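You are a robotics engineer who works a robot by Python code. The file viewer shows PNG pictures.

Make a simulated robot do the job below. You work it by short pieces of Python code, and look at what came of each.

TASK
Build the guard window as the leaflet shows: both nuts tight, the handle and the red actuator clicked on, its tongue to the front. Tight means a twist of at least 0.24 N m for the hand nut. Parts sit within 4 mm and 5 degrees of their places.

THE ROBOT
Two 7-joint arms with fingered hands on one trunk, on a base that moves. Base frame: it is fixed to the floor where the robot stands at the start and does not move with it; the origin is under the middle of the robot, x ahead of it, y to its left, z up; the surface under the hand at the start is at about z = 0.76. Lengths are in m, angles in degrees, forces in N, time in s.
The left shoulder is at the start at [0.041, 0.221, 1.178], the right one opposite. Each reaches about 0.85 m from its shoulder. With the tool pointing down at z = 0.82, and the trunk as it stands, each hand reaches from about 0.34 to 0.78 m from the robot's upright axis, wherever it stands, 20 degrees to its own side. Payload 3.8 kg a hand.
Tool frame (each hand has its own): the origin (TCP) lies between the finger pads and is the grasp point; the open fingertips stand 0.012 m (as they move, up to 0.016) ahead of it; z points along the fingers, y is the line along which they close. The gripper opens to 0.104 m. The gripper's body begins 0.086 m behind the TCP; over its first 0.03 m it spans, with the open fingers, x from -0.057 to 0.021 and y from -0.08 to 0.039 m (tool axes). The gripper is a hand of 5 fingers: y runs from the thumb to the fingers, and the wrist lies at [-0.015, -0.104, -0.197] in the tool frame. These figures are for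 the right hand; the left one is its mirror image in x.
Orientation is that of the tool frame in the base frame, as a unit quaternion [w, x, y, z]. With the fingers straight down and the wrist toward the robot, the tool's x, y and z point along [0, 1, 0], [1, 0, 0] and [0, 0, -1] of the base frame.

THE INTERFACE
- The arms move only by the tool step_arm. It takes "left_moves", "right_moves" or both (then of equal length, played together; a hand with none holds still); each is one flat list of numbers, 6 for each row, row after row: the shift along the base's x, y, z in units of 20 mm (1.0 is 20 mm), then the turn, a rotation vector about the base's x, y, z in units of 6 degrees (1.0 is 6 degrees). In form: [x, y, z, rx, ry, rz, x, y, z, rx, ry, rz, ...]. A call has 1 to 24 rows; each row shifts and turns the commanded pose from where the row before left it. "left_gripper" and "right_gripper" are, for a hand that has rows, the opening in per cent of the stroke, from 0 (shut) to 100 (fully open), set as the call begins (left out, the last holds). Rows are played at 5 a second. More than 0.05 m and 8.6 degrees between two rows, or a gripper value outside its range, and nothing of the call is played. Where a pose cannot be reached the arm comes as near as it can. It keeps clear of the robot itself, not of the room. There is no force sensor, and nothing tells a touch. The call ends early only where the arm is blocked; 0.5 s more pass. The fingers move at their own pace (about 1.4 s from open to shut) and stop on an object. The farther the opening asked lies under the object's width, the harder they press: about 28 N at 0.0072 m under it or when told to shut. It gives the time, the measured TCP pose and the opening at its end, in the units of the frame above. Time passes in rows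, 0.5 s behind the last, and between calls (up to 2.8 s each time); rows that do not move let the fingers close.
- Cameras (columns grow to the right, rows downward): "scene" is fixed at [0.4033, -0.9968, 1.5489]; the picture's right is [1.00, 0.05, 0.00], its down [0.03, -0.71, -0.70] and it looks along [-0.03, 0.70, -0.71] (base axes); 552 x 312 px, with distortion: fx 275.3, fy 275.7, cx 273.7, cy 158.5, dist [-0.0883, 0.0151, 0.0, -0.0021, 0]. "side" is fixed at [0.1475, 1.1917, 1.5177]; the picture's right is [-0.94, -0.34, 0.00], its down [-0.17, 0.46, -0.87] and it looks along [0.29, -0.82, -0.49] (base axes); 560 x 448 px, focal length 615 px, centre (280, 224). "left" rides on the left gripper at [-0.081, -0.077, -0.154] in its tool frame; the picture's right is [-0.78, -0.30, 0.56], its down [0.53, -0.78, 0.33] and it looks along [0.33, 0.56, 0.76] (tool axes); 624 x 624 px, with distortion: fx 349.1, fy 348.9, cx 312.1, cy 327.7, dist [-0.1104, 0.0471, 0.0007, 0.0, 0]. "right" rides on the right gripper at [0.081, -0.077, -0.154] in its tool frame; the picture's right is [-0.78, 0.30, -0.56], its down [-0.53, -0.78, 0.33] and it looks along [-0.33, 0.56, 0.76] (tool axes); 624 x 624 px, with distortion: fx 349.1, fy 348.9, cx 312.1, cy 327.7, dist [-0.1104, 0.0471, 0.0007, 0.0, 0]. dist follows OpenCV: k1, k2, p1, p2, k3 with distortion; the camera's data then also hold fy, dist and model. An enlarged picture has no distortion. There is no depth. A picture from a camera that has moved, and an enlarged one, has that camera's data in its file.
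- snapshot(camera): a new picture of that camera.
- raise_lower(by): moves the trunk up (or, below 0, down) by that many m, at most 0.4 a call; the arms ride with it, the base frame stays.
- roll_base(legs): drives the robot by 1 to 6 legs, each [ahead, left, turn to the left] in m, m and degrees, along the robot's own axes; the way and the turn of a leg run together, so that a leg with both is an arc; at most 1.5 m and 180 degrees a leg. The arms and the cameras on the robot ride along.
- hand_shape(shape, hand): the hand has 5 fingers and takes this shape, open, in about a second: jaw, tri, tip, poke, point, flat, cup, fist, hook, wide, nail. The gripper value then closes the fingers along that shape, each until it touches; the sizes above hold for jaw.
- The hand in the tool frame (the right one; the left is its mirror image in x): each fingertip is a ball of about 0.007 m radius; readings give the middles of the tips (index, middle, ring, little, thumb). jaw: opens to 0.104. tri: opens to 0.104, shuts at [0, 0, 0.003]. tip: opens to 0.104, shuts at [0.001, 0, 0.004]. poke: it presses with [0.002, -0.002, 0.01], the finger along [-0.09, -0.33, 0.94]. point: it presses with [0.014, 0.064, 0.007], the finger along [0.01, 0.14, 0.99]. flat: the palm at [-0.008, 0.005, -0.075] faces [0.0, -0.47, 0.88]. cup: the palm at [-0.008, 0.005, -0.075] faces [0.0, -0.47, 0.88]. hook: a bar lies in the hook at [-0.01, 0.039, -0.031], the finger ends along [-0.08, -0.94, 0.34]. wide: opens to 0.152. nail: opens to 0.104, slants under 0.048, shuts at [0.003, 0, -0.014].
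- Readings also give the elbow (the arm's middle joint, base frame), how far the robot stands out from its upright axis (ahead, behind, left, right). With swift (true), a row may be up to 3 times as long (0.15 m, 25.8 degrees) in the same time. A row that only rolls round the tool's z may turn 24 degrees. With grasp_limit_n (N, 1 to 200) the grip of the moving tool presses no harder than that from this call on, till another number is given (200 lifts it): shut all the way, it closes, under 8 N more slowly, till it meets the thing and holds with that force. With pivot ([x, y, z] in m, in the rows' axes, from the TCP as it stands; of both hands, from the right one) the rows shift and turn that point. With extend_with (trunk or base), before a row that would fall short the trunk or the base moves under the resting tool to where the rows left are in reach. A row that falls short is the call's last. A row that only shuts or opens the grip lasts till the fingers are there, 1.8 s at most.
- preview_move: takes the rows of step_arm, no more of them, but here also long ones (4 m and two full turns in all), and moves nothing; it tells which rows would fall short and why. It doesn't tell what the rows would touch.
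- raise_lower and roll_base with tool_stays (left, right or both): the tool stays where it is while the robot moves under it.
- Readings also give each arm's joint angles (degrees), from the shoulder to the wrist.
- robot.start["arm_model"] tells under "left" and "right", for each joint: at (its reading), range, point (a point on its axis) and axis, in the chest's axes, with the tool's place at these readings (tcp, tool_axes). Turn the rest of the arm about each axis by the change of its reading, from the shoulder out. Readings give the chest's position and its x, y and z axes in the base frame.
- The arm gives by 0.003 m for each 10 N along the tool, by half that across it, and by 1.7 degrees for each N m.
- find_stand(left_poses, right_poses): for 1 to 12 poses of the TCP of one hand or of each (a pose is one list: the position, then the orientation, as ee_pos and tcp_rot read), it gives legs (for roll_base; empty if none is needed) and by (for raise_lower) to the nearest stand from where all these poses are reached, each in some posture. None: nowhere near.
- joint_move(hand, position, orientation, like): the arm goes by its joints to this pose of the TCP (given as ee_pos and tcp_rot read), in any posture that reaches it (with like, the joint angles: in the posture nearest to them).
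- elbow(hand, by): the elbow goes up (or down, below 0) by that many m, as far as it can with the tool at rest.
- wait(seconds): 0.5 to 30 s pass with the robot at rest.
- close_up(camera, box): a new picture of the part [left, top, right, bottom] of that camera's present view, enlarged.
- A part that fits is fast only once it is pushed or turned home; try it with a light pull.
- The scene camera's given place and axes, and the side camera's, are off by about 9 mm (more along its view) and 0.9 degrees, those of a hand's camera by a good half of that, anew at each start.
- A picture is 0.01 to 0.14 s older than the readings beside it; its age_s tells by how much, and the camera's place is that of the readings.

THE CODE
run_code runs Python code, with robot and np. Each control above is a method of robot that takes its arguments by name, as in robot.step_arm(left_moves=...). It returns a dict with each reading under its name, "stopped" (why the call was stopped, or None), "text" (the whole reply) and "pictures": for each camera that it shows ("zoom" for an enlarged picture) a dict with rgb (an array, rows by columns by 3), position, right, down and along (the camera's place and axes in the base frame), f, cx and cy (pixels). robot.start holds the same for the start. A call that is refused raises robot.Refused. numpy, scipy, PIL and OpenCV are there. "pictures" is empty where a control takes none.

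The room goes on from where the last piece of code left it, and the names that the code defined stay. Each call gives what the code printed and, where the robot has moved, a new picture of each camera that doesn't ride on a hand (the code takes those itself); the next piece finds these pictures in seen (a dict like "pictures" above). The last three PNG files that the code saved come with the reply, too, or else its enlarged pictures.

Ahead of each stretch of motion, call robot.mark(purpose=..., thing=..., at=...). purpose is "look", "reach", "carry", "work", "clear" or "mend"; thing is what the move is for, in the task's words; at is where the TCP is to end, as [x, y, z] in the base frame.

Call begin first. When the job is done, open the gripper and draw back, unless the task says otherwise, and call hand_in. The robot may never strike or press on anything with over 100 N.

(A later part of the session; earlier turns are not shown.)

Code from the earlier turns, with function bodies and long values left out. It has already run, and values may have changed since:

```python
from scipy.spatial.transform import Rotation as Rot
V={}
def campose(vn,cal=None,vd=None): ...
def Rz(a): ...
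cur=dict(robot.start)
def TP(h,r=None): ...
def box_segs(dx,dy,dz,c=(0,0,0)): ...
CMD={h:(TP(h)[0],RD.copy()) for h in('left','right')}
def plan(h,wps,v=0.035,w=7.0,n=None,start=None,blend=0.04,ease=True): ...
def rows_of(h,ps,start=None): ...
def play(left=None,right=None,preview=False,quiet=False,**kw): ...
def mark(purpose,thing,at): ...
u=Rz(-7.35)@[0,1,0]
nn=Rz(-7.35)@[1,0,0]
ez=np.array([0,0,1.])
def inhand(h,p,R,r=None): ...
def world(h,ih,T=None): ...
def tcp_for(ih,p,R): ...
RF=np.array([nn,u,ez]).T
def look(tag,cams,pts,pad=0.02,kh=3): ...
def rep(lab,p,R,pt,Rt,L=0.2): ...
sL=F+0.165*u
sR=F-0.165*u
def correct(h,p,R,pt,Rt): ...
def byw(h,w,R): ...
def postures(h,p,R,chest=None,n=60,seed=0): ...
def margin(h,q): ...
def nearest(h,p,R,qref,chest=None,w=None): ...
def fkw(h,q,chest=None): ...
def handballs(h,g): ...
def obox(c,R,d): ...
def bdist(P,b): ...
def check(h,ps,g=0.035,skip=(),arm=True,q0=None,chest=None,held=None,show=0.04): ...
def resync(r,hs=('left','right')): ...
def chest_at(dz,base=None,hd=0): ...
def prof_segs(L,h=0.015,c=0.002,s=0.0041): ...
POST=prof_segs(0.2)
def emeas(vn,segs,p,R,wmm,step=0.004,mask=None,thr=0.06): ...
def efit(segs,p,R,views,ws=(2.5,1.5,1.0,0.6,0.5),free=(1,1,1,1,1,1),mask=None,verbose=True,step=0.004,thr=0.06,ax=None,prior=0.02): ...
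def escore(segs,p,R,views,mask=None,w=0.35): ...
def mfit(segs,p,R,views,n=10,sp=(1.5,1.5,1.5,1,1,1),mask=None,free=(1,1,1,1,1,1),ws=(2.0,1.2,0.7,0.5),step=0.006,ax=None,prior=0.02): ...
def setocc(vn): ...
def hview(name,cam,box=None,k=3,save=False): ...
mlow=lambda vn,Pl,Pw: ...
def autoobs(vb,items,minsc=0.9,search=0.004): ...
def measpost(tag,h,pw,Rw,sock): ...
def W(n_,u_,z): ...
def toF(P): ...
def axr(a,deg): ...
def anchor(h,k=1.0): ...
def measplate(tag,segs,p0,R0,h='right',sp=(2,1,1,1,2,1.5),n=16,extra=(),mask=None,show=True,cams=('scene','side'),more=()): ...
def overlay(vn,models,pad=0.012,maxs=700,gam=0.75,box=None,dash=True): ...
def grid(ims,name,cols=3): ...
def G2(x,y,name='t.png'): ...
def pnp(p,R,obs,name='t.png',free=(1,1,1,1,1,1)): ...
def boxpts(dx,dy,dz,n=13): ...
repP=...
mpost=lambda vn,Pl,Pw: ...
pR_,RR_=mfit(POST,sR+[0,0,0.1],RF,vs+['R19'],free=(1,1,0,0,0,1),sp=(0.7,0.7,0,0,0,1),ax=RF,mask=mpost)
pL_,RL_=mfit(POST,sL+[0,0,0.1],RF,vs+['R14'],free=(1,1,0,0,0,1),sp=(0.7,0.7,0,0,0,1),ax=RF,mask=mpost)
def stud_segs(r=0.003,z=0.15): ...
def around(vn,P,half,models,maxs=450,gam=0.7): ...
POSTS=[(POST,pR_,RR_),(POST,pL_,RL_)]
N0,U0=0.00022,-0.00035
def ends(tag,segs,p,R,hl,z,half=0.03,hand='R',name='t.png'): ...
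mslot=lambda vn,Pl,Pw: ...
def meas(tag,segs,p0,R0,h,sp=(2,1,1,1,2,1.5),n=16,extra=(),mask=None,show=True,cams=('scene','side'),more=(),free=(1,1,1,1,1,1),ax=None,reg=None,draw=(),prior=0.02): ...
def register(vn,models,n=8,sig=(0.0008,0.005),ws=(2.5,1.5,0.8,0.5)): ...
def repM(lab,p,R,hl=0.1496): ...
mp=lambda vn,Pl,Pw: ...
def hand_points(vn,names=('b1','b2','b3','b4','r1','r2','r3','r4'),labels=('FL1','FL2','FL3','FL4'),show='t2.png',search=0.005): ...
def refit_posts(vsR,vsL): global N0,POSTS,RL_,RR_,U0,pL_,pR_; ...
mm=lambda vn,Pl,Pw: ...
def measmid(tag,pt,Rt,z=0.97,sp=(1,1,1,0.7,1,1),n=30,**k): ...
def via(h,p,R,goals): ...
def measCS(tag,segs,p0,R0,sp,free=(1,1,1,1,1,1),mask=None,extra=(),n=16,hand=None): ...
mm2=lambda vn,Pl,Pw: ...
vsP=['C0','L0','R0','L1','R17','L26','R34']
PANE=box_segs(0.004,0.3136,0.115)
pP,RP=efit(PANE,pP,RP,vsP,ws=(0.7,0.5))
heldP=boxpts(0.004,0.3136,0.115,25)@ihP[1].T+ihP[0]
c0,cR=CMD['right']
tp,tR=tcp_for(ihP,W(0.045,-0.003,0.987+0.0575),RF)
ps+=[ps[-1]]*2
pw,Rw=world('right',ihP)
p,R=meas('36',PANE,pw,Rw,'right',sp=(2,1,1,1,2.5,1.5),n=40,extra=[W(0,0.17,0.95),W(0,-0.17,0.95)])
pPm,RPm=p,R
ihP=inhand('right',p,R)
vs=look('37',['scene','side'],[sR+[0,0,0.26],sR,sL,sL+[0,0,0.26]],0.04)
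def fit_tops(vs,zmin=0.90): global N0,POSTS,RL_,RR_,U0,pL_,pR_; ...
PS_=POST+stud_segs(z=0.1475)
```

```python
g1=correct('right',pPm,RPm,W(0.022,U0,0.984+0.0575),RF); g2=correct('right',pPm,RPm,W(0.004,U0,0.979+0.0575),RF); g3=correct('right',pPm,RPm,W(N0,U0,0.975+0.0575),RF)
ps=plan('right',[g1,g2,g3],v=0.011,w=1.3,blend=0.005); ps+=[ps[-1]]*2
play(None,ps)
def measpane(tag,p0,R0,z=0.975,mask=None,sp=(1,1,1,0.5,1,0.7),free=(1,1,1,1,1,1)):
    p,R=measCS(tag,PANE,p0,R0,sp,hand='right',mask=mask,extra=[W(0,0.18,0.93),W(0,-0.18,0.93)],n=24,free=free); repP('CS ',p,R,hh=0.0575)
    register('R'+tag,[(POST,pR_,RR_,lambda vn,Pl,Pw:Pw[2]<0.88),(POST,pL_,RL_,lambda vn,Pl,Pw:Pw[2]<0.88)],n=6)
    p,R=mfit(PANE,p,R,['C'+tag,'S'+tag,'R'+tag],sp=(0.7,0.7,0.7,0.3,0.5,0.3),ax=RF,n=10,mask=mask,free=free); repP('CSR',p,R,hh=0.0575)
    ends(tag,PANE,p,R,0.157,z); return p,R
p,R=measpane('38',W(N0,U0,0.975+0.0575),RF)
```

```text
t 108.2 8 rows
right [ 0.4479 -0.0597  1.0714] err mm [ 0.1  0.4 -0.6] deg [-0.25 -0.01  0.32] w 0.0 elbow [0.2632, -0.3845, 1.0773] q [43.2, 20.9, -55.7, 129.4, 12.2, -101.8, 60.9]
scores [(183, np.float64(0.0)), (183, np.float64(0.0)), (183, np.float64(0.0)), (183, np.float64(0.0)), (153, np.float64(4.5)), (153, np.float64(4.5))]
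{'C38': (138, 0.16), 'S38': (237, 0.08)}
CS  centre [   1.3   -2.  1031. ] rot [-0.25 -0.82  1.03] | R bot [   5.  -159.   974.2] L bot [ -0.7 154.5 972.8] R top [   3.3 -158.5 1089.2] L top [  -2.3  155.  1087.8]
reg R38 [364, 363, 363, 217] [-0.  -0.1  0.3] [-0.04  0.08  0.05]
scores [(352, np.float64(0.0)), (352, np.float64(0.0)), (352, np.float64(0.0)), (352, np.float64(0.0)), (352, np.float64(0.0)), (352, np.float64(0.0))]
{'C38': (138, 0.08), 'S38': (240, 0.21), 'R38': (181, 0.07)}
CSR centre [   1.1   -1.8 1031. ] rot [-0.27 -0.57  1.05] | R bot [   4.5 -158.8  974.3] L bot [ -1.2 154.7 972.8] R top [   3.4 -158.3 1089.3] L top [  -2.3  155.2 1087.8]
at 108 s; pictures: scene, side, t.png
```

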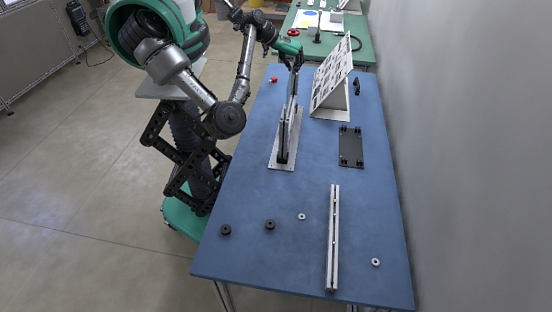

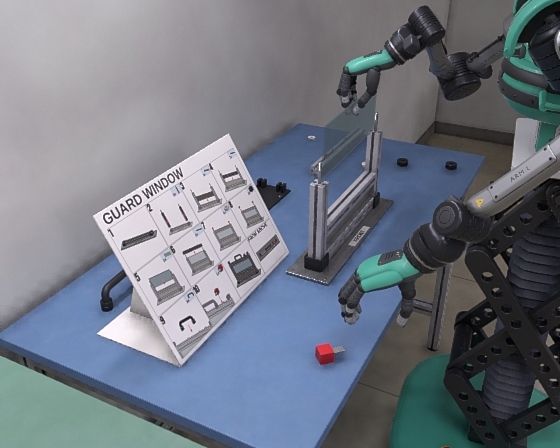

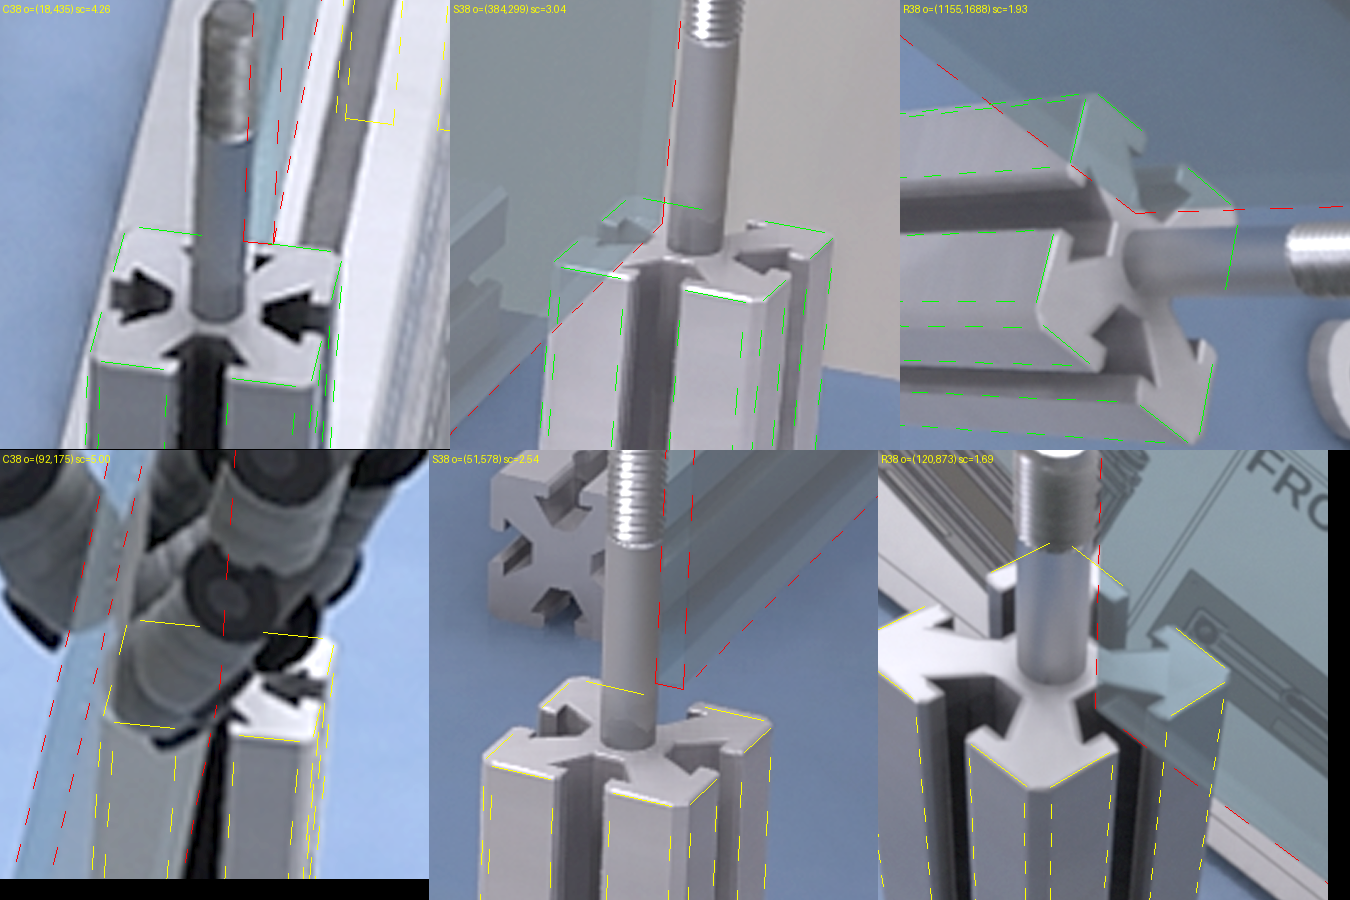

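```python
g=correct('right',p,R,W(N0,U0,0.9735+0.0575),RF)
ps=plan('right',[g],n=3,ease=False); ps+=[ps[-1]]
play(None,ps)
p,R=measpane('39',W(N0,U0,0.9735+0.0575),RF)
```

```text
t 109.1 4 rows
right [ 0.4463 -0.0602  1.0737] err mm [-1.1 -1.4  1.7] deg [ 0.03 -0.05  0.38] w 0.0 elbow [0.2642, -0.3778, 1.0798] q [43.1, 20.4, -55.4, 129.2, 12.2, -102.7, 61.7]
scores [(174, np.float64(0.0)), (174, np.float64(0.0)), (174, np.float64(0.0)), (174, np.float64(0.0)), (174, np.float64(0.0)), (137, np.float64(6.4))]
{'C39': (130, 0.13), 'S39': (236, 0.09)}
CS  centre [  -0.2   -2.2 1031.1] rot [-0.39 -0.28 -0.9 ] | R bot [  -2.4 -159.4  974.7] L bot [  2.5 154.2 972.6] R top [  -3.  -158.6 1089.7] L top [   2.   154.9 1087.6]
reg R39 [360, 360, 360, 360] [ 0.3 -0.3  0.8] [0.06 0.12 0.05]
scores [(343, np.float64(0.0)), (343, np.float64(0.0)), (343, np.float64(0.0)), (343, np.float64(0.0)), (343, np.float64(0.0)), (343, np.float64(0.0))]
{'C39': (131, 0.07), 'S39': (233, 0.16), 'R39': (155, 0.03)}
CSR centre [  -0.4   -1.8 1031.1] rot [-0.37 -0.04 -0.88] | R bot [  -2.8 -159.   974.6] L bot [  2.  154.6 972.6] R top [  -2.9 -158.3 1089.6] L top [   1.9  155.3 1087.6]
at 109 s; pictures: scene, side, t.png
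```

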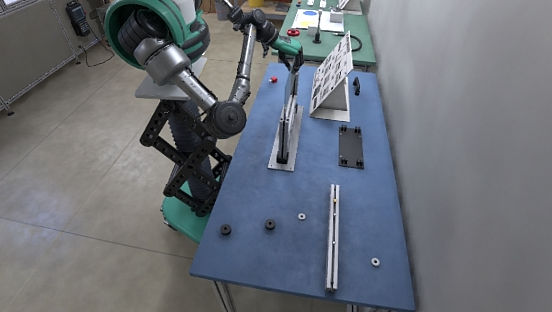

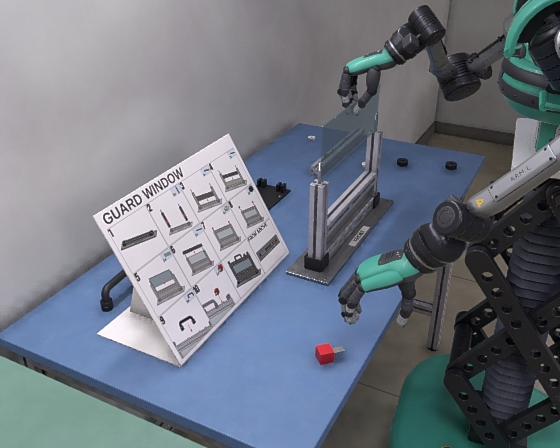

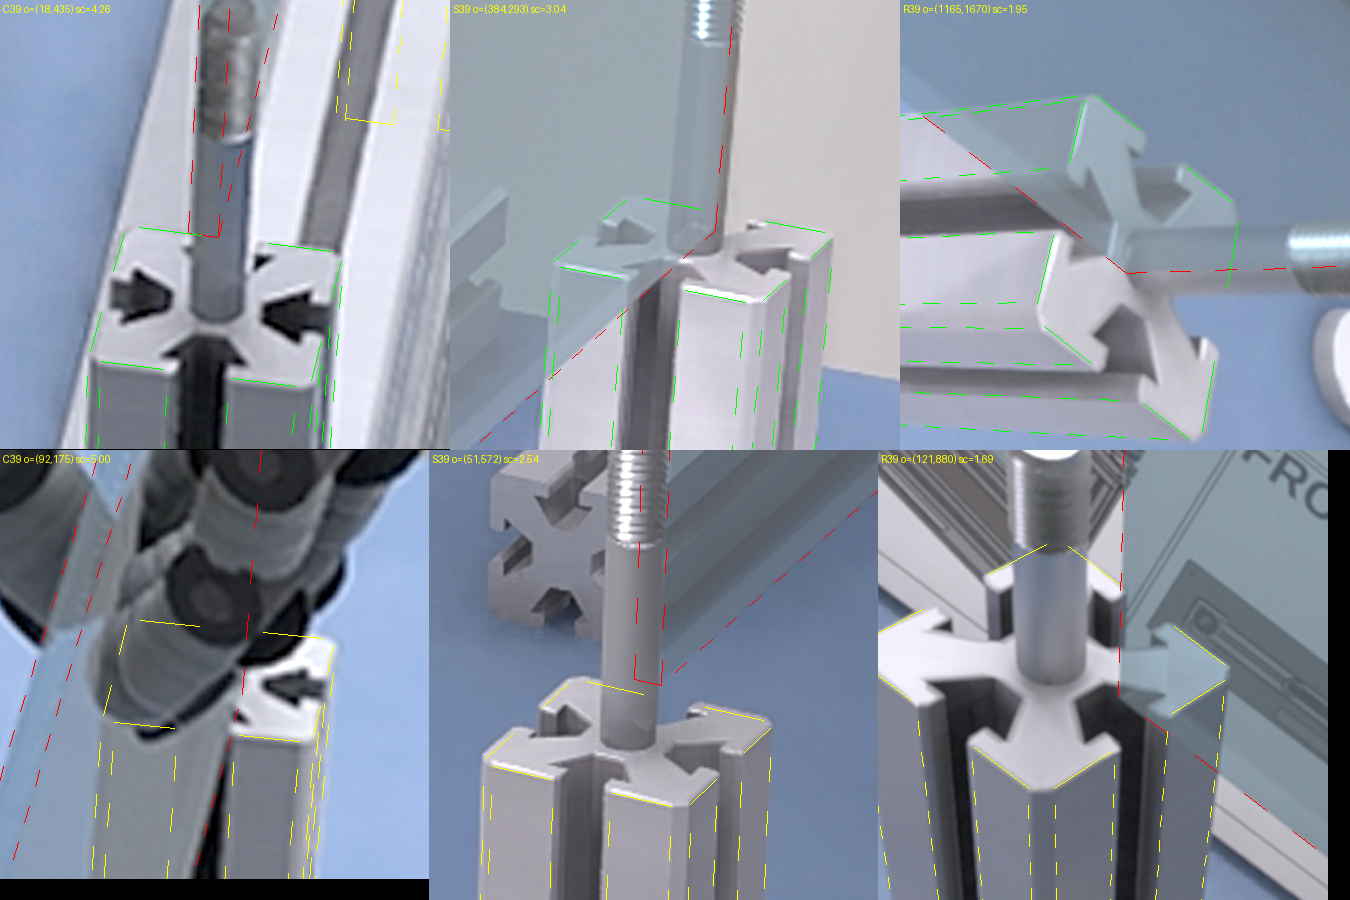

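```python
def incam(vn,p,R):
    cp,cR=campose(vn); return cR.T@(p-cp),cR.T@R
ref=None
for vn,g0 in [('R36',(pPm,RPm)),('R38',(W(0.0011,-0.0018,1.031),axr(ez,1.05)@axr(u,-0.57)@axr(nn,-0.27)@RF)),('R39',(p,R))]:
    pp,RR=efit(PANE,*g0,[vn],ws=(1,0.6,0.4),verbose=False,prior=0.1); ic=incam(vn,pp,RR)
    ref=ref or ic
    print(vn,(ref[1].T@(ic[0]-ref[0])*1e3).round(1),np.degrees(Rot.from_matrix(ref[1].T@ic[1]).as_rotvec()).round(2),V[vn]['r']['right_fingertips'])
```

```text
R36 [0. 0. 0.] [0. 0. 0.] [[0.0063, 0.0072, 0.0039], [-0.0124, 0.0033, 0.0027], [-0.0279, 0.0001, 0.0005], [-0.0434, 0.0028, -0.0116], [0.0004, -0.0062, 0.0019]]
R38 [ 0.9 -4.4 -1.8] [ 1.15 -0.73  1.27] [[0.0063, 0.0072, 0.0039], [-0.011, 0.0035, 0.0032], [-0.0279, 0.0001, 0.0005], [-0.0434, 0.0028, -0.0116], [0.0, -0.0065, 0.0022]]
R39 [ 0.9 -5.  -1.8] [ 0.64 -0.88  0.38] [[0.0063, 0.0072, 0.0039], [-0.011, 0.0035, 0.0032], [-0.0271, 0.0001, 0.0002], [-0.0434, 0.0028, -0.0116], [0.0, -0.0065, 0.0022]]
at 109 s; pictures: none, as the robot has not moved
```

```python
g=correct('right',p,R,W(N0,U0+0.0003,1.0305),axr(ez,-0.45)@axr(nn,-0.37)@RF)
ps=plan('right',[g],n=4,ease=False); ps+=[ps[-1]]
play(None,ps)
p,R=measpane('40',W(N0,U0,1.0305),axr(nn,-0.37)@RF)
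```

```text
t 110.2 5 rows
right [ 0.4486 -0.0572  1.0737] err mm [ 0.5 -0.1  2.3] deg [ 0.03 -0.1  -0.06] w 0.0 elbow [0.2675, -0.3783, 1.0755] q [43.3, 20.0, -55.6, 128.6, 12.0, -102.5, 61.7]
scores [(169, np.float64(0.0)), (169, np.float64(0.0)), (169, np.float64(0.0)), (169, np.float64(0.0)), (169, np.float64(0.0)), (169, np.float64(0.0))]
{'C40': (133, 0.12), 'S40': (223, 0.09)}
CS  centre [   1.1    0.2 1030.6] rot [-0.23 -0.3  -0.6 ] | R bot [  -0.2 -156.8  973.7] L bot [  3.1 156.8 972.5] R top [  -0.8 -156.3 1088.7] L top [   2.5  157.3 1087.5]
reg R40 [363, 363, 362, 201] [ 0.3 -0.5  0. ] [-0.01  0.06  0.07]
scores [(344, np.float64(0.0)), (344, np.float64(0.0)), (344, np.float64(0.0)), (344, np.float64(0.0)), (344, np.float64(0.0)), (344, np.float64(0.0))]
{'C40': (135, 0.12), 'S40': (224, 0.14), 'R40': (185, 0.07)}
CSR centre [   0.9    0.8 1030.6] rot [-0.19 -0.11 -0.57] | R bot [  -0.6 -156.1  973.6] L bot [  2.6 157.4 972.6] R top [  -0.8 -155.8 1088.6] L top [   2.4  157.8 1087.6]
at 110 s; pictures: scene, side, t.png
```

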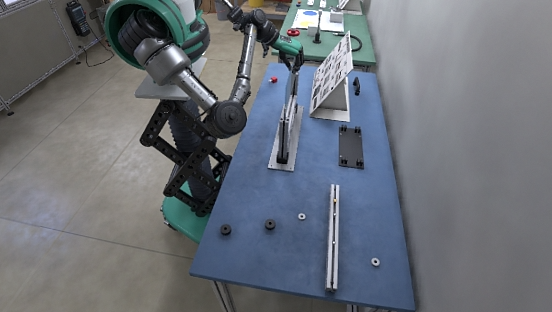

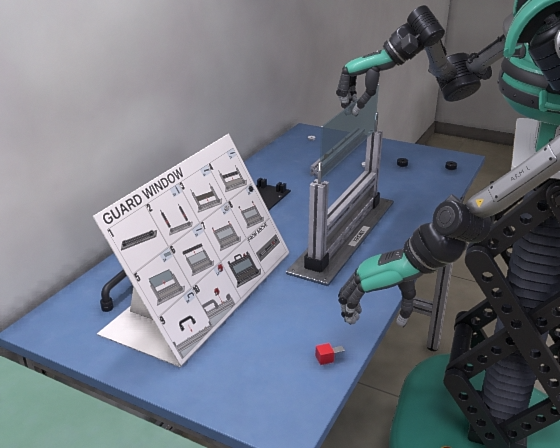

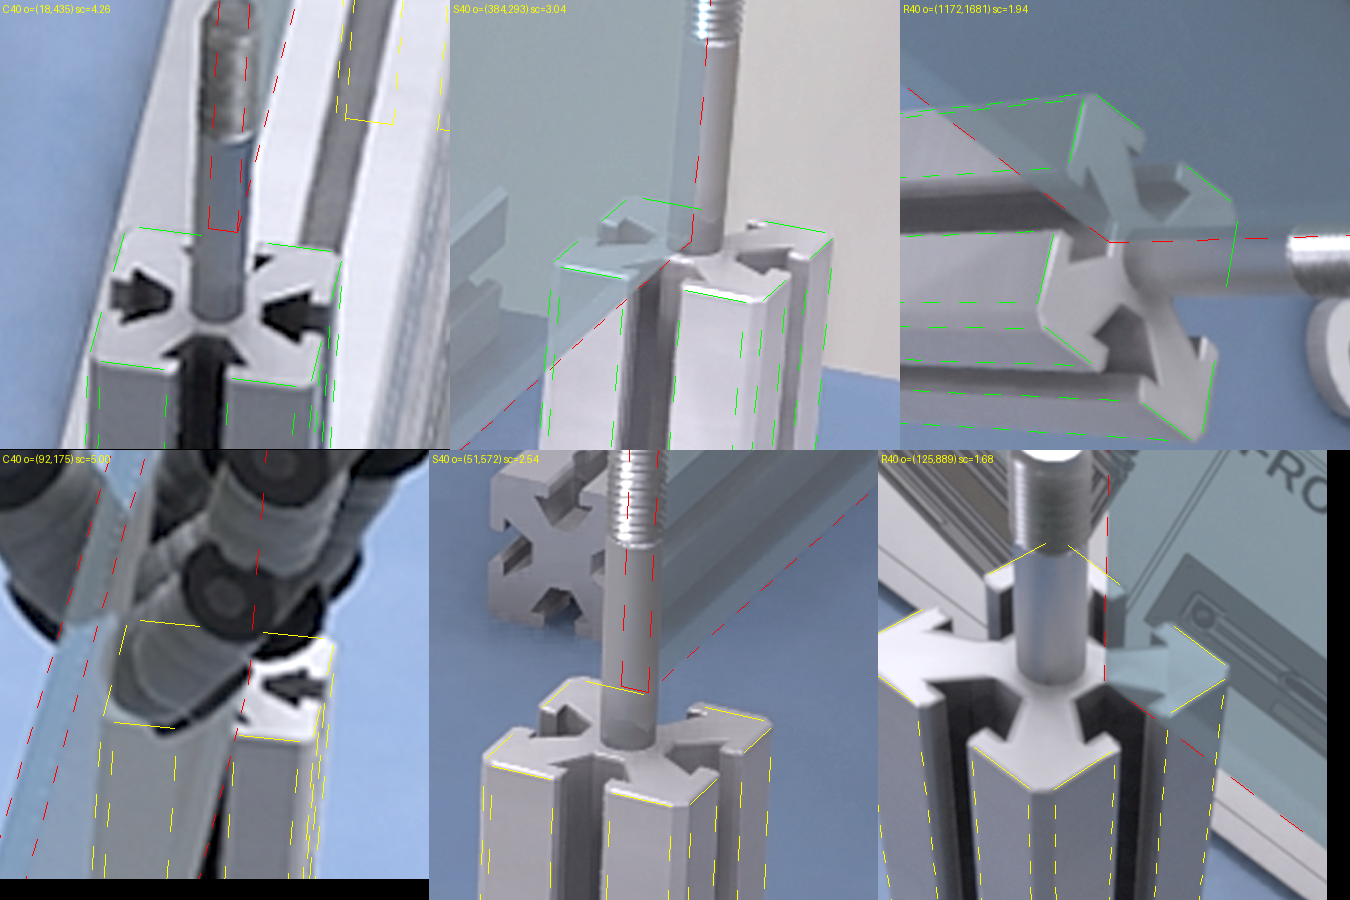

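```python
print(CMD['right'], TP('right'))
print(toF(p))
```

```text
(array([ 0.4481, -0.0571,  1.0714]), array([[-0.0977,  0.9848,  0.1439],
       [ 0.9901,  0.0814,  0.1146],
       [ 0.1011,  0.1536, -0.9829]])) (array([ 0.4486, -0.0572,  1.0737]), array([[-0.0968,  0.9846,  0.1456],
       [ 0.9901,  0.0804,  0.115 ],
       [ 0.1015,  0.1553, -0.9826]]))
[0.0009 0.0008 1.0306]
at 110 s; pictures: none, as the robot has not moved
```

```python
mark('carry','pane',W(0,0,0.96))
pt=p+nn*(-0.0009)+u*(-0.0009)+ez*(-0.0015); Rt=Rz(0.3)@R
c,C=correct('right',p,R,pt,Rt)
play(right=[(c,C)]*3)
p,R=measpane('41',pt,Rt)
```

```text
t 110.9 3 rows
right [ 0.4475 -0.059   1.0716] err mm [ 0.4 -1.1  1.7] deg [-0.16  0.03  0.05] w 0.0 elbow [0.264, -0.3833, 1.0763] q [43.0, 20.4, -55.5, 129.0, 12.2, -102.0, 61.4]
scores [(170, np.float64(0.0)), (170, np.float64(0.0)), (170, np.float64(0.0)), (170, np.float64(0.0)), (170, np.float64(0.0)), (170, np.float64(0.0))]
{'C41': (134, 0.07), 'S41': (228, 0.08)}
CS  centre [   0.3   -0.7 1029.5] rot [-0.36 -0.34  0.55] | R bot [   2.1 -157.9  973. ] L bot [ -0.9 155.7 971.1] R top [   1.4 -157.1 1088. ] L top [  -1.6  156.4 1086.1]
reg R41 [357, 357, 357, 196] [ 0.  -0.3  0.7] [0.06 0.11 0.13]
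scores [(341, np.float64(0.0)), (341, np.float64(0.0)), (341, np.float64(0.0)), (341, np.float64(0.0)), (341, np.float64(0.0)), (341, np.float64(0.0))]
{'C41': (133, 0.06), 'S41': (229, 0.18), 'R41': (169, 0.07)}
CSR centre [   0.    -0.2 1029.7] rot [-0.41 -0.09  0.56] | R bot [   1.6 -157.4  973.3] L bot [ -1.4 156.1 971. ] R top [   1.5 -156.6 1088.3] L top [  -1.6  157.  1086. ]
at 111 s; pictures: scene, side, t.png
```

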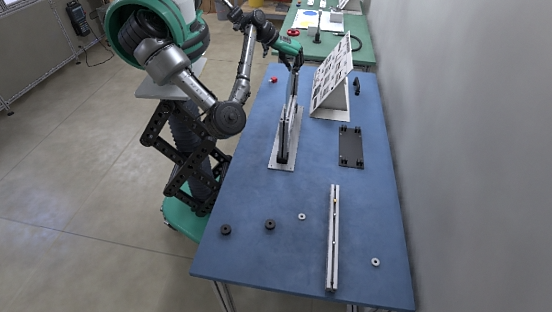

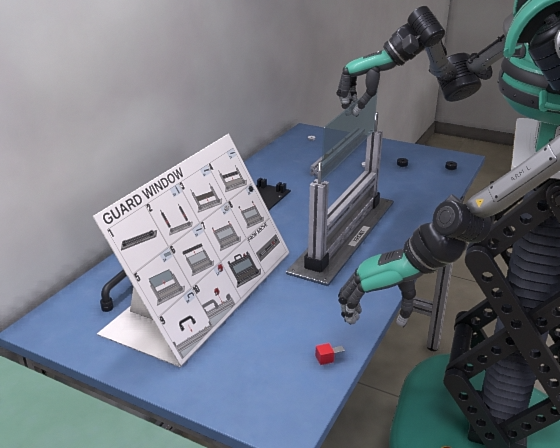

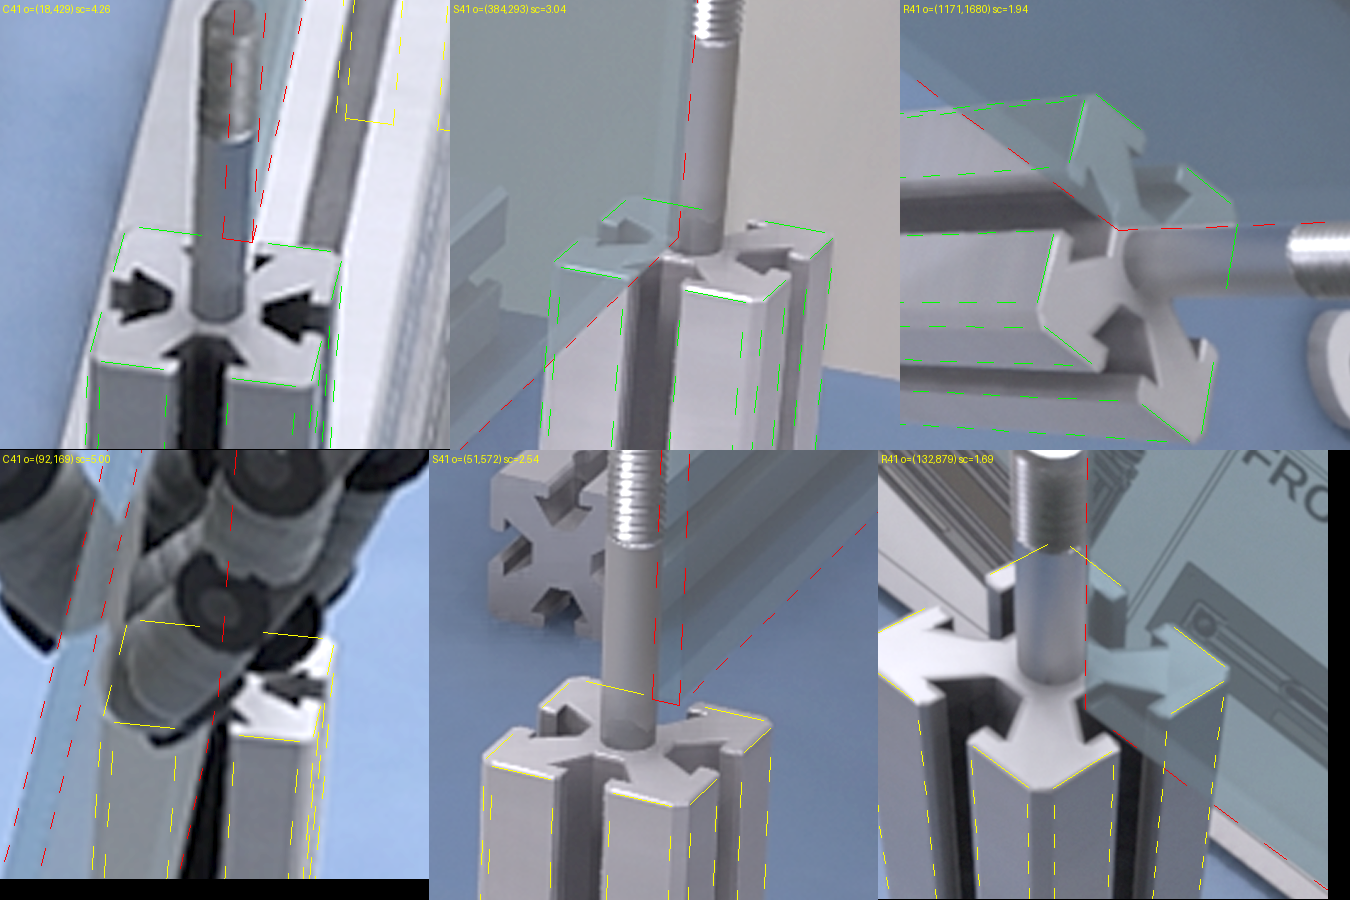

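```python
c0,C0=CMD['right']
play(right=[(c0+ez*dz,C0) for dz in (-0.002,-0.005,-0.008,-0.012,-0.016,-0.016)])
p0=p+ez*(-0.016)
mk=lambda vn,Pl,Pw: not (abs(Pl[1])>0.148 and Pw[2]<0.972)
p,R=measpane('42',p0,R,z=0.965,mask=mk)
```

```text
t 112.4 6 rows
right [ 0.4464 -0.0587  1.0549] err mm [-0.7 -0.8  1. ] deg [-0.24 -0.04 -0.05] w 0.0 elbow [0.2529, -0.3865, 1.0705] q [41.2, 21.6, -56.8, 128.7, 10.6, -99.7, 61.9]
scores [(12, np.float64(0.0)), (12, np.float64(1.3)), (12, np.float64(1.4)), (12, np.float64(1.3)), (12, np.float64(1.3)), (12, np.float64(1.1))]
{'C42': (8, 0.23), 'S42': (14, 0.08)}
CS  centre [   1.8   -0.8 1013.9] rot [-0.28  0.5  -0.22] | R bot [   0.7 -157.9  957.2] L bot [  1.9 155.7 955.6] R top [   1.8 -157.3 1072.2] L top [   2.9  156.3 1070.6]
reg R42 [348, 348, 348, 251] [ 0.3 -0.7 -0.5] [-0.15  0.15  0.05]
scores [(22, np.float64(0.0)), (22, np.float64(0.3)), (19, np.float64(4.6)), (18, np.float64(1.8)), (16, np.float64(3.1)), (15, np.float64(3.1))]
{'C42': (8, 0.22), 'S42': (13, 0.15), 'R42': (10, 0.08)}
CSR centre [   0.5    1.4 1014.4] rot [ 0.04 -0.5  -0.06] | R bot [   0.9 -155.4  956.7] L bot [  1.2 158.2 957. ] R top [  -0.1 -155.5 1071.7] L top [   0.2  158.1 1072. ]
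at 112 s; pictures: scene, side, t.png
```

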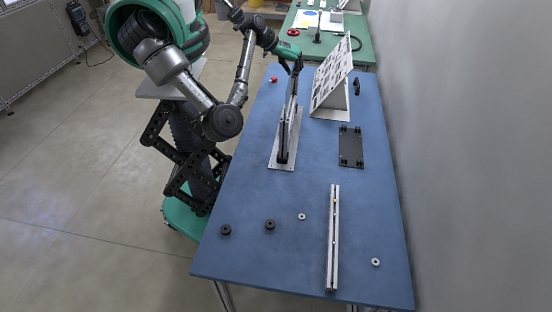

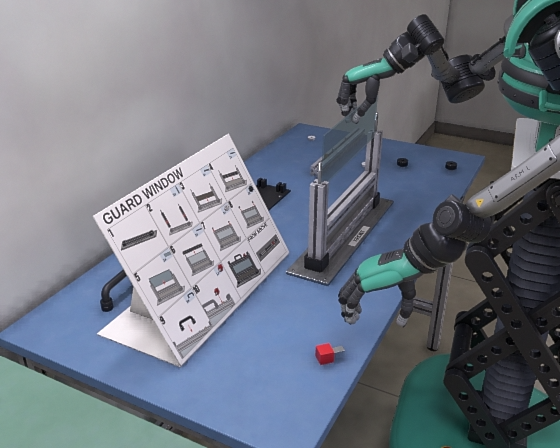

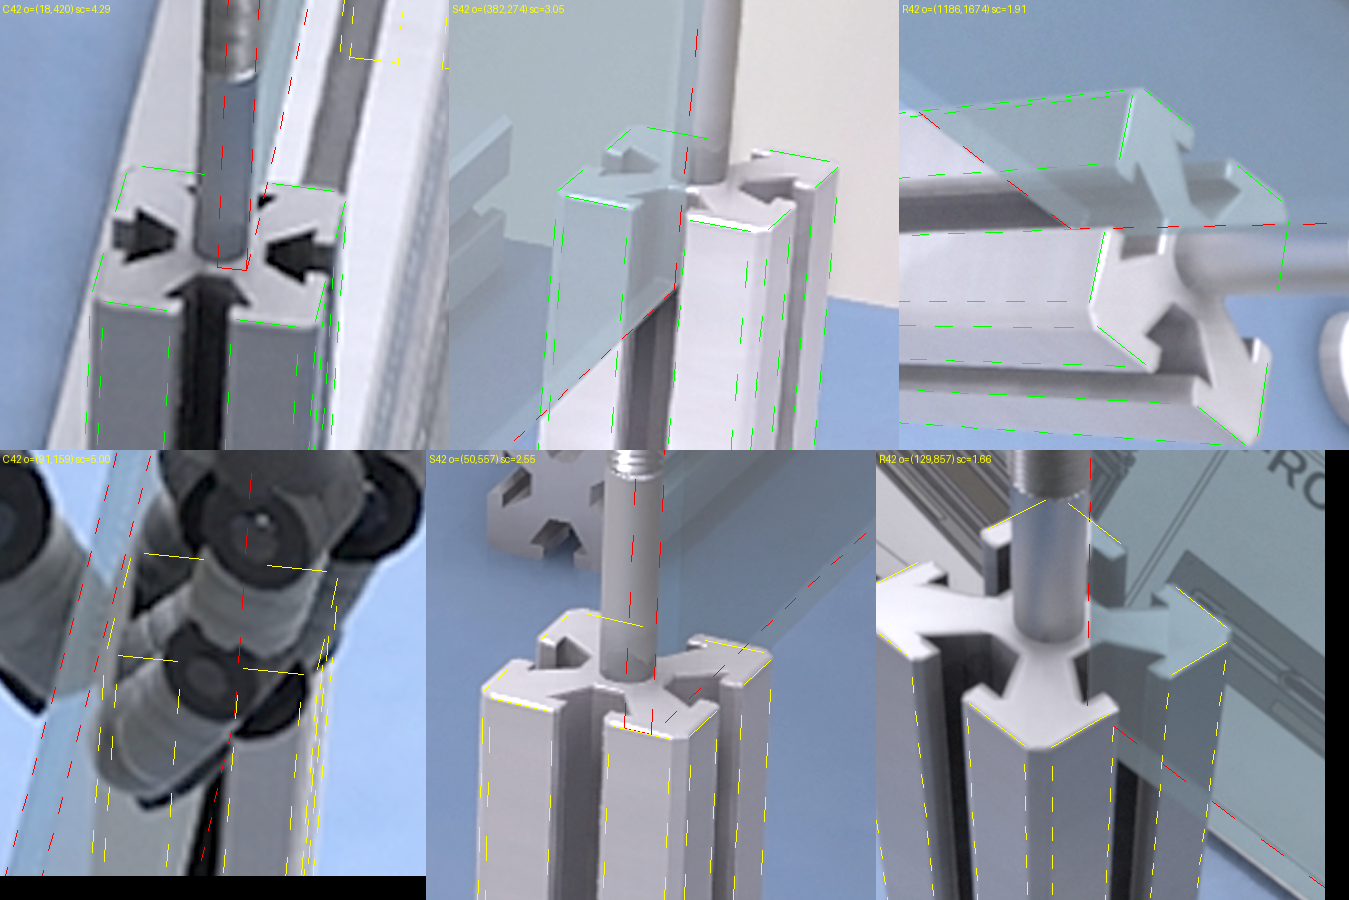

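```python
mk=lambda vn,Pl,Pw: (abs(Pl[1])>0.148 and Pw[2]<0.972)
p,R=mfit(PANE,p0,Rt,['C42','S42','R42'],sp=(1,1,1,0.5,0.7,0.7),ax=RF,n=16,mask=mk); repP('CSR',p,R,hh=0.0575)
ends('42',PANE,p,R,0.157,0.965)
```

```text
scores [(321, np.float64(0.0)), (321, np.float64(0.0)), (320, np.float64(0.0)), (318, np.float64(0.0)), (318, np.float64(0.0)), (318, np.float64(0.0))]
{'C42': (121, 0.11), 'S42': (209, 0.15), 'R42': (164, 0.06)}
CSR centre [  -0.4   -0.7 1013.2] rot [-0.44 -0.32  0.34] | R bot [   0.9 -158.   956.9] L bot [ -1.  155.6 954.5] R top [   0.2 -157.1 1071.9] L top [  -1.6  156.5 1069.4]
at 112 s; pictures: t.png
```

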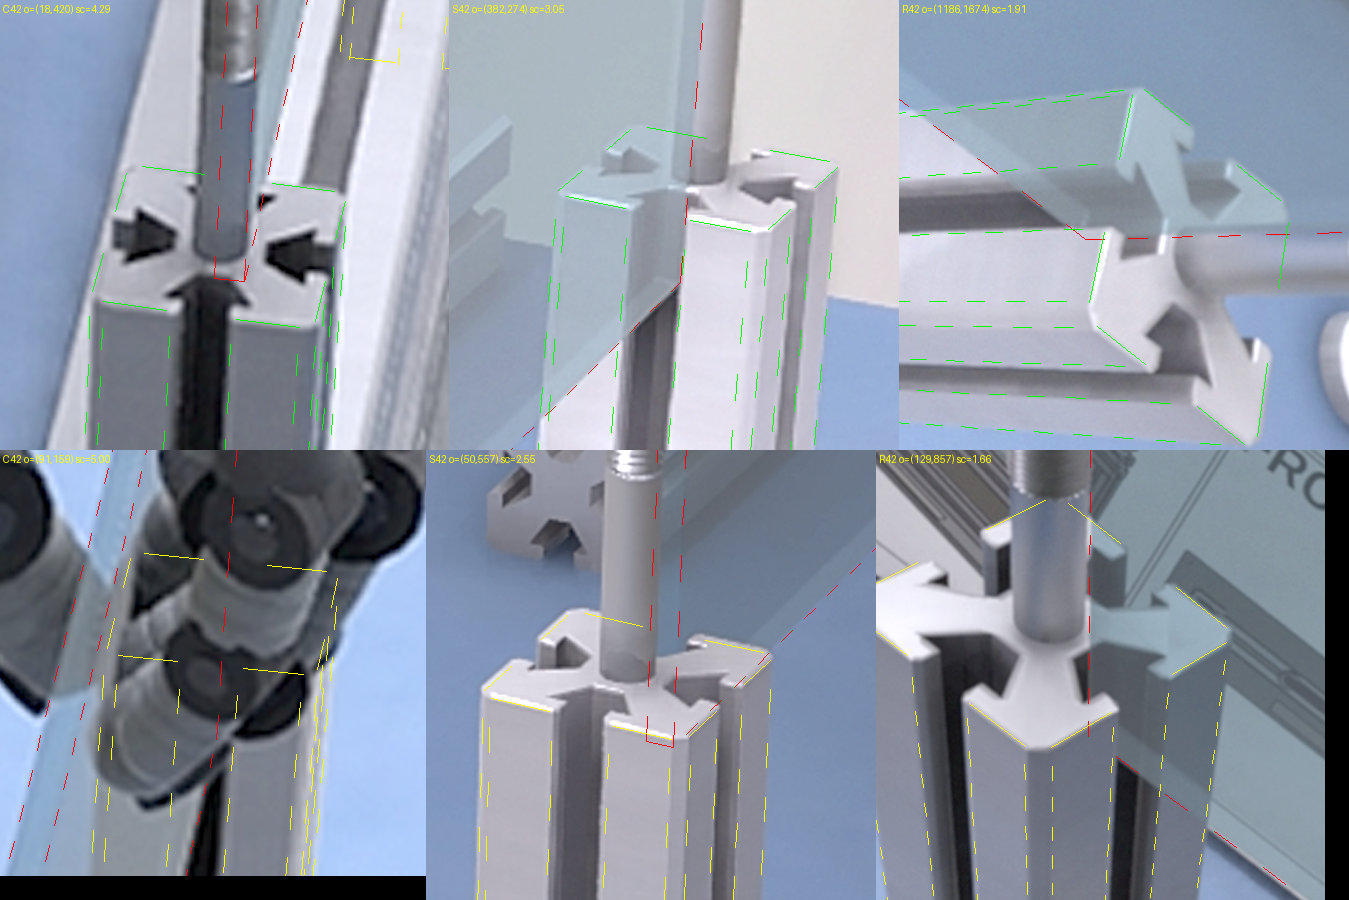

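```python
c0,C0=CMD['right']
d=ez*(-0.083)+nn*(-0.0004)+u*(0.0003)
ps=plan('right',[(c0+d,C0)],v=0.014); ps+= [ps[-1]]
play(right=ps)
p0=p+d
mk=lambda vn,Pl,Pw: (abs(Pl[1])>0.148 and Pw[2]<0.972)
p,R=measpane('43',p0,R,z=0.875,mask=mk)
```

```text
t 114.2 8 rows
right [ 0.4475 -0.0576  0.9717] err mm [ 0.8 -0.1  0.8] deg [-0.16  0.04 -0.04] w 0.0 elbow [0.222, -0.4061, 1.0576] q [34.7, 26.1, -63.5, 123.7, 2.9, -87.3, 66.4]
scores [(153, np.float64(0.0)), (152, np.float64(0.0)), (152, np.float64(0.0)), (150, np.float64(0.1)), (149, np.float64(3.6)), (149, np.float64(3.5))]
{'C43': (85, 0.26), 'S43': (160, 0.19)}
CS  centre [ -1.2   2.8 930.8] rot [ 0.1  -0.07  0.69] | R bot [   0.8 -153.9  873. ] L bot [ -3.  159.7 873.6] R top [   0.6 -154.1  988. ] L top [ -3.1 159.5 988.6]
reg R43 [213, 213, 213, 213] [ 0.  -1.   1.1] [-0.03  0.02  0.66]
scores [(311, np.float64(0.0)), (301, np.float64(4.6)), (286, np.float64(5.7)), (253, np.float64(2.0)), (252, np.float64(7.5)), (252, np.float64(7.5))]
{'C43': (78, 0.5), 'S43': (152, 0.15), 'R43': (147, 0.07)}
CSR centre [  0.8  -0.8 927.5] rot [-0.72  0.14 -0.39] | R bot [  -0.3 -158.3  872. ] L bot [  1.8 155.3 868. ] R top [  -0.1 -156.8  987. ] L top [  2.  156.8 983. ]
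at 114 s; pictures: scene, side, t.png
```

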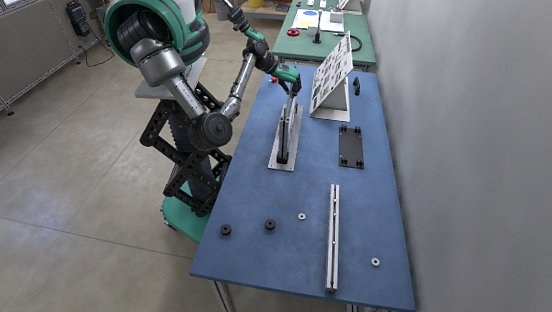

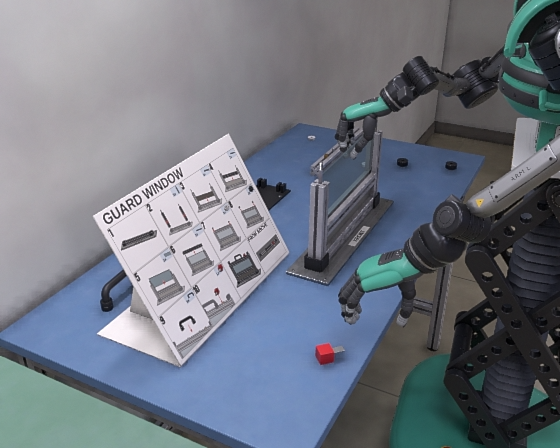

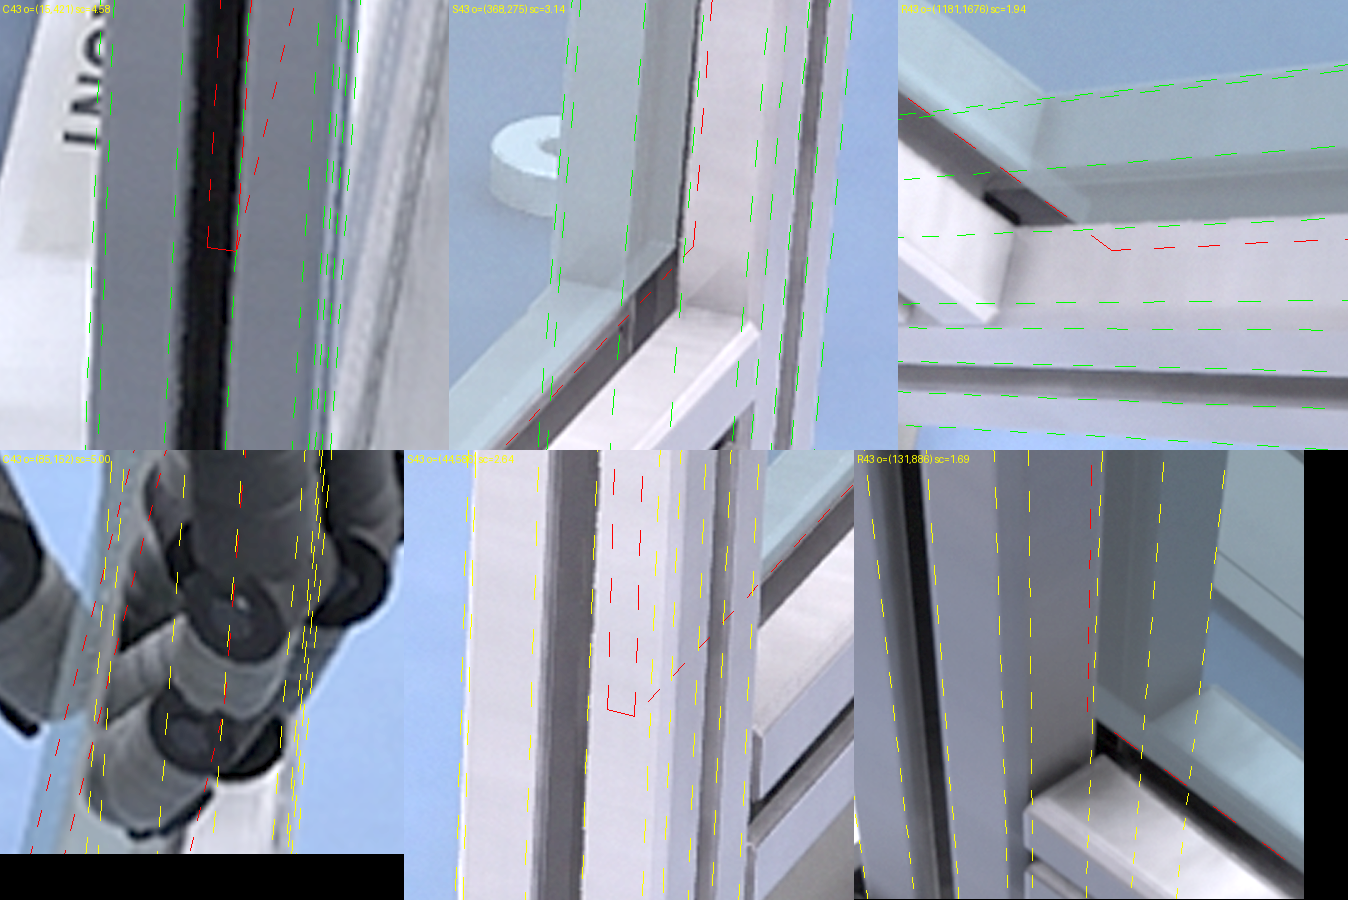

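```python
c0,C0=CMD['right']
ds=[nn*(-0.001)+ez*(-0.001),nn*(-0.001)+ez*(-0.004),nn*(-0.001)+ez*(-0.007),nn*(-0.001)+ez*(-0.010),nn*(-0.001)+ez*(-0.0115),nn*(-0.001)+ez*(-0.0115)]
play(right=[(c0+d,C0) for d in ds])
p0=W(-0.0005,-0.0005,0.9185); R0=RF.copy()
mk=lambda vn,Pl,Pw: (abs(Pl[1])>0.148 and Pw[2]<0.972) or Pw[2]<0.872
vs=look('44',('scene','side'),[W(0,0.19,0.84),W(0,-0.19,0.84),W(0,0.19,1.02),W(0,-0.19,1.02)],0.02); hview('R44','right',[-30,-30,654,654],k=3)
p,R=mfit(PANE,p0,R0,['C44','S44'],sp=(1,1,2,0.5,0.7,0.7),ax=RF,n=16,mask=mk); repP('CS',p,R,hh=0.0575)
grid([overlay(vn,[(PANE,p,R)],maxs=900,pad=0.03) for vn in ('S44','R44')],'t.png',2)
```

```text
t 115.5 6 rows
right [ 0.446  -0.0583  0.9595] err mm [ 0.3 -0.9  0.1] deg [-0.24 -0.04 -0.05] w 0.0 elbow [0.2206, -0.4059, 1.0503] q [33.7, 26.4, -64.2, 122.8, 1.7, -85.8, 66.9]
scores [(104, np.float64(0.0)), (97, np.float64(11.7)), (86, np.float64(17.2)), (85, np.float64(18.6)), (85, np.float64(14.5)), (81, np.float64(20.3))]
{'C44': (87, 0.22), 'S44': (89, 0.03)}
CS centre [ -0.8  13.4 924.8] rot [ 0.61 -0.32  0.45] | R bot [   0.8 -142.8  865.6] L bot [ -1.7 170.8 868.9] R top [   0.2 -144.   980.6] L top [ -2.3 169.5 983.9]
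at 116 s; pictures: scene, side, t.png
```

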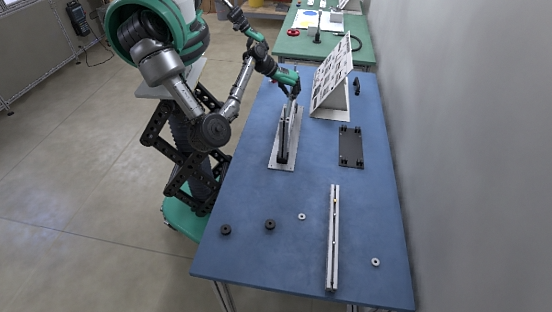

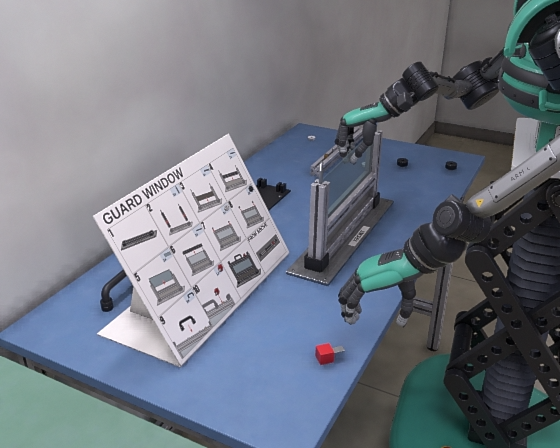

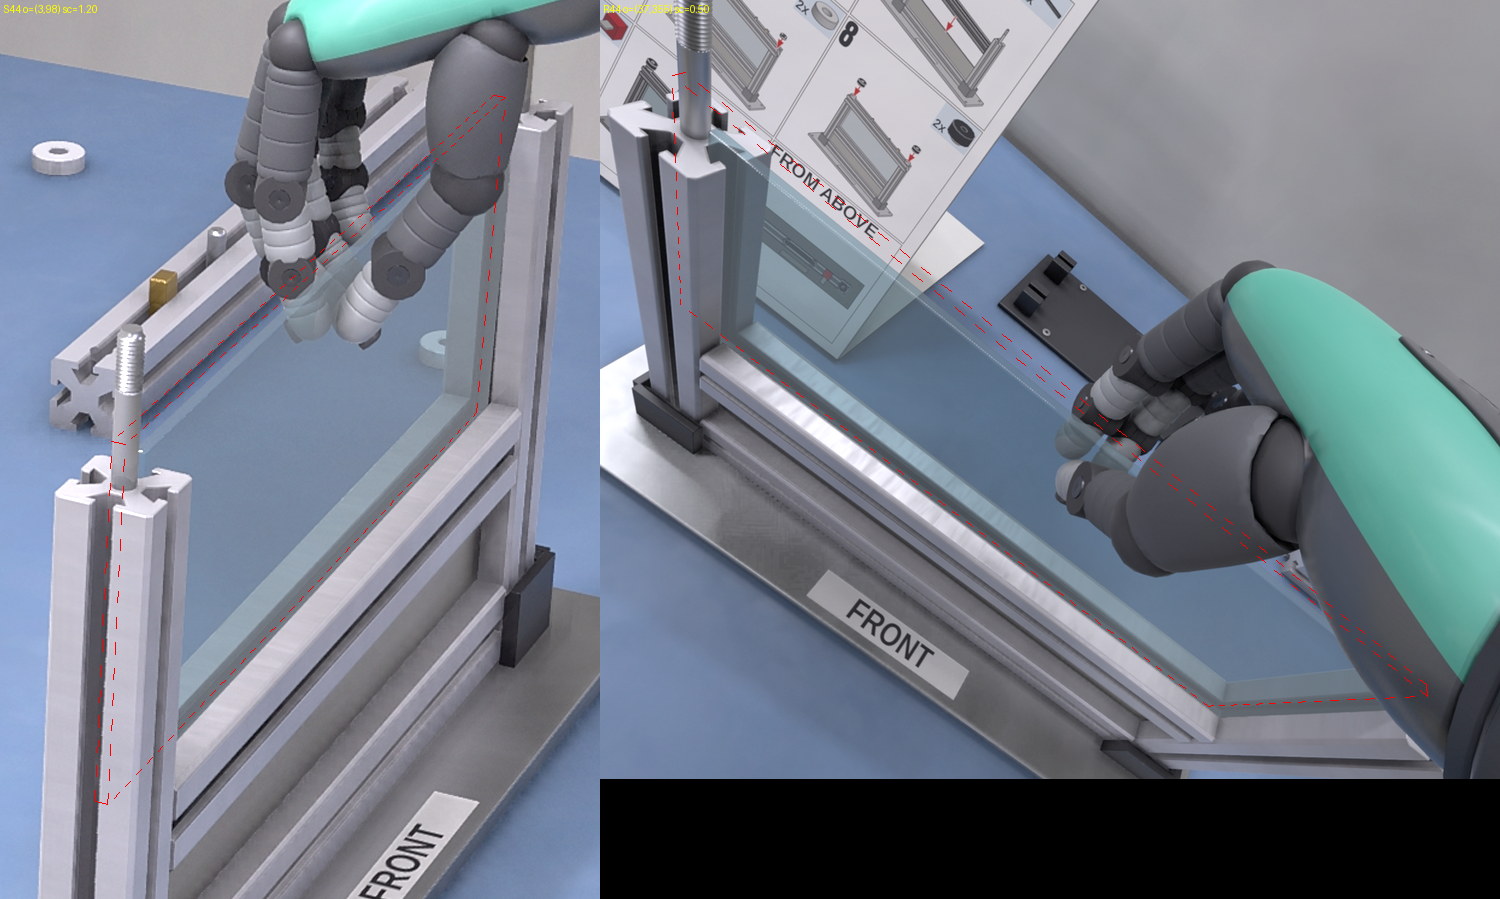

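```python
p0=W(-0.0005,-0.0005,0.9178); R0=RF.copy()
register('R44',[(POST,pR_,RR_,lambda vn,Pl,Pw:Pw[2]<0.81),(POST,pL_,RL_,lambda vn,Pl,Pw:Pw[2]<0.81)],n=10)
mk=lambda vn,Pl,Pw: Pl[2]<0.05 or abs(Pl[1])<0.06
p,R=mfit(PANE,p0,R0,['S44','R44'],sp=(0.5,0.01,1,0.3,0.01,0.1),ax=RF,n=24,mask=mk,free=(1,0,1,1,0,1)); repP('top',p,R,hh=0.0575)
ms=[(PANE,p,R),(POST,pL_,RL_),(POST,pR_,RR_)]
grid([around(vn,W(0,s*0.155,0.972),0.025,ms) for s in (1,-1) for vn in ('C44','S44','R44')],'t.png',3)
```

```text
reg R44 [343, 343, 343, 343] [-0.1 -1.2  0.6] [-0.27 -0.1   0.78]
scores [(69, np.float64(0.0)), (68, np.float64(0.6)), (68, np.float64(0.6)), (68, np.float64(0.6)), (68, np.float64(0.6)), (68, np.float64(0.6))]
{'S44': (32, 0.21), 'R44': (46, 0.05)}
top centre [ -6.1  -0.5 921.9] rot [-1.27  0.01 -1.77] | R bot [ -10.9 -158.5  867.9] L bot [ -1.2 154.9 860.9] R top [ -10.9 -155.9  982.9] L top [ -1.2 157.5 975.9]
at 116 s; pictures: t.png
```

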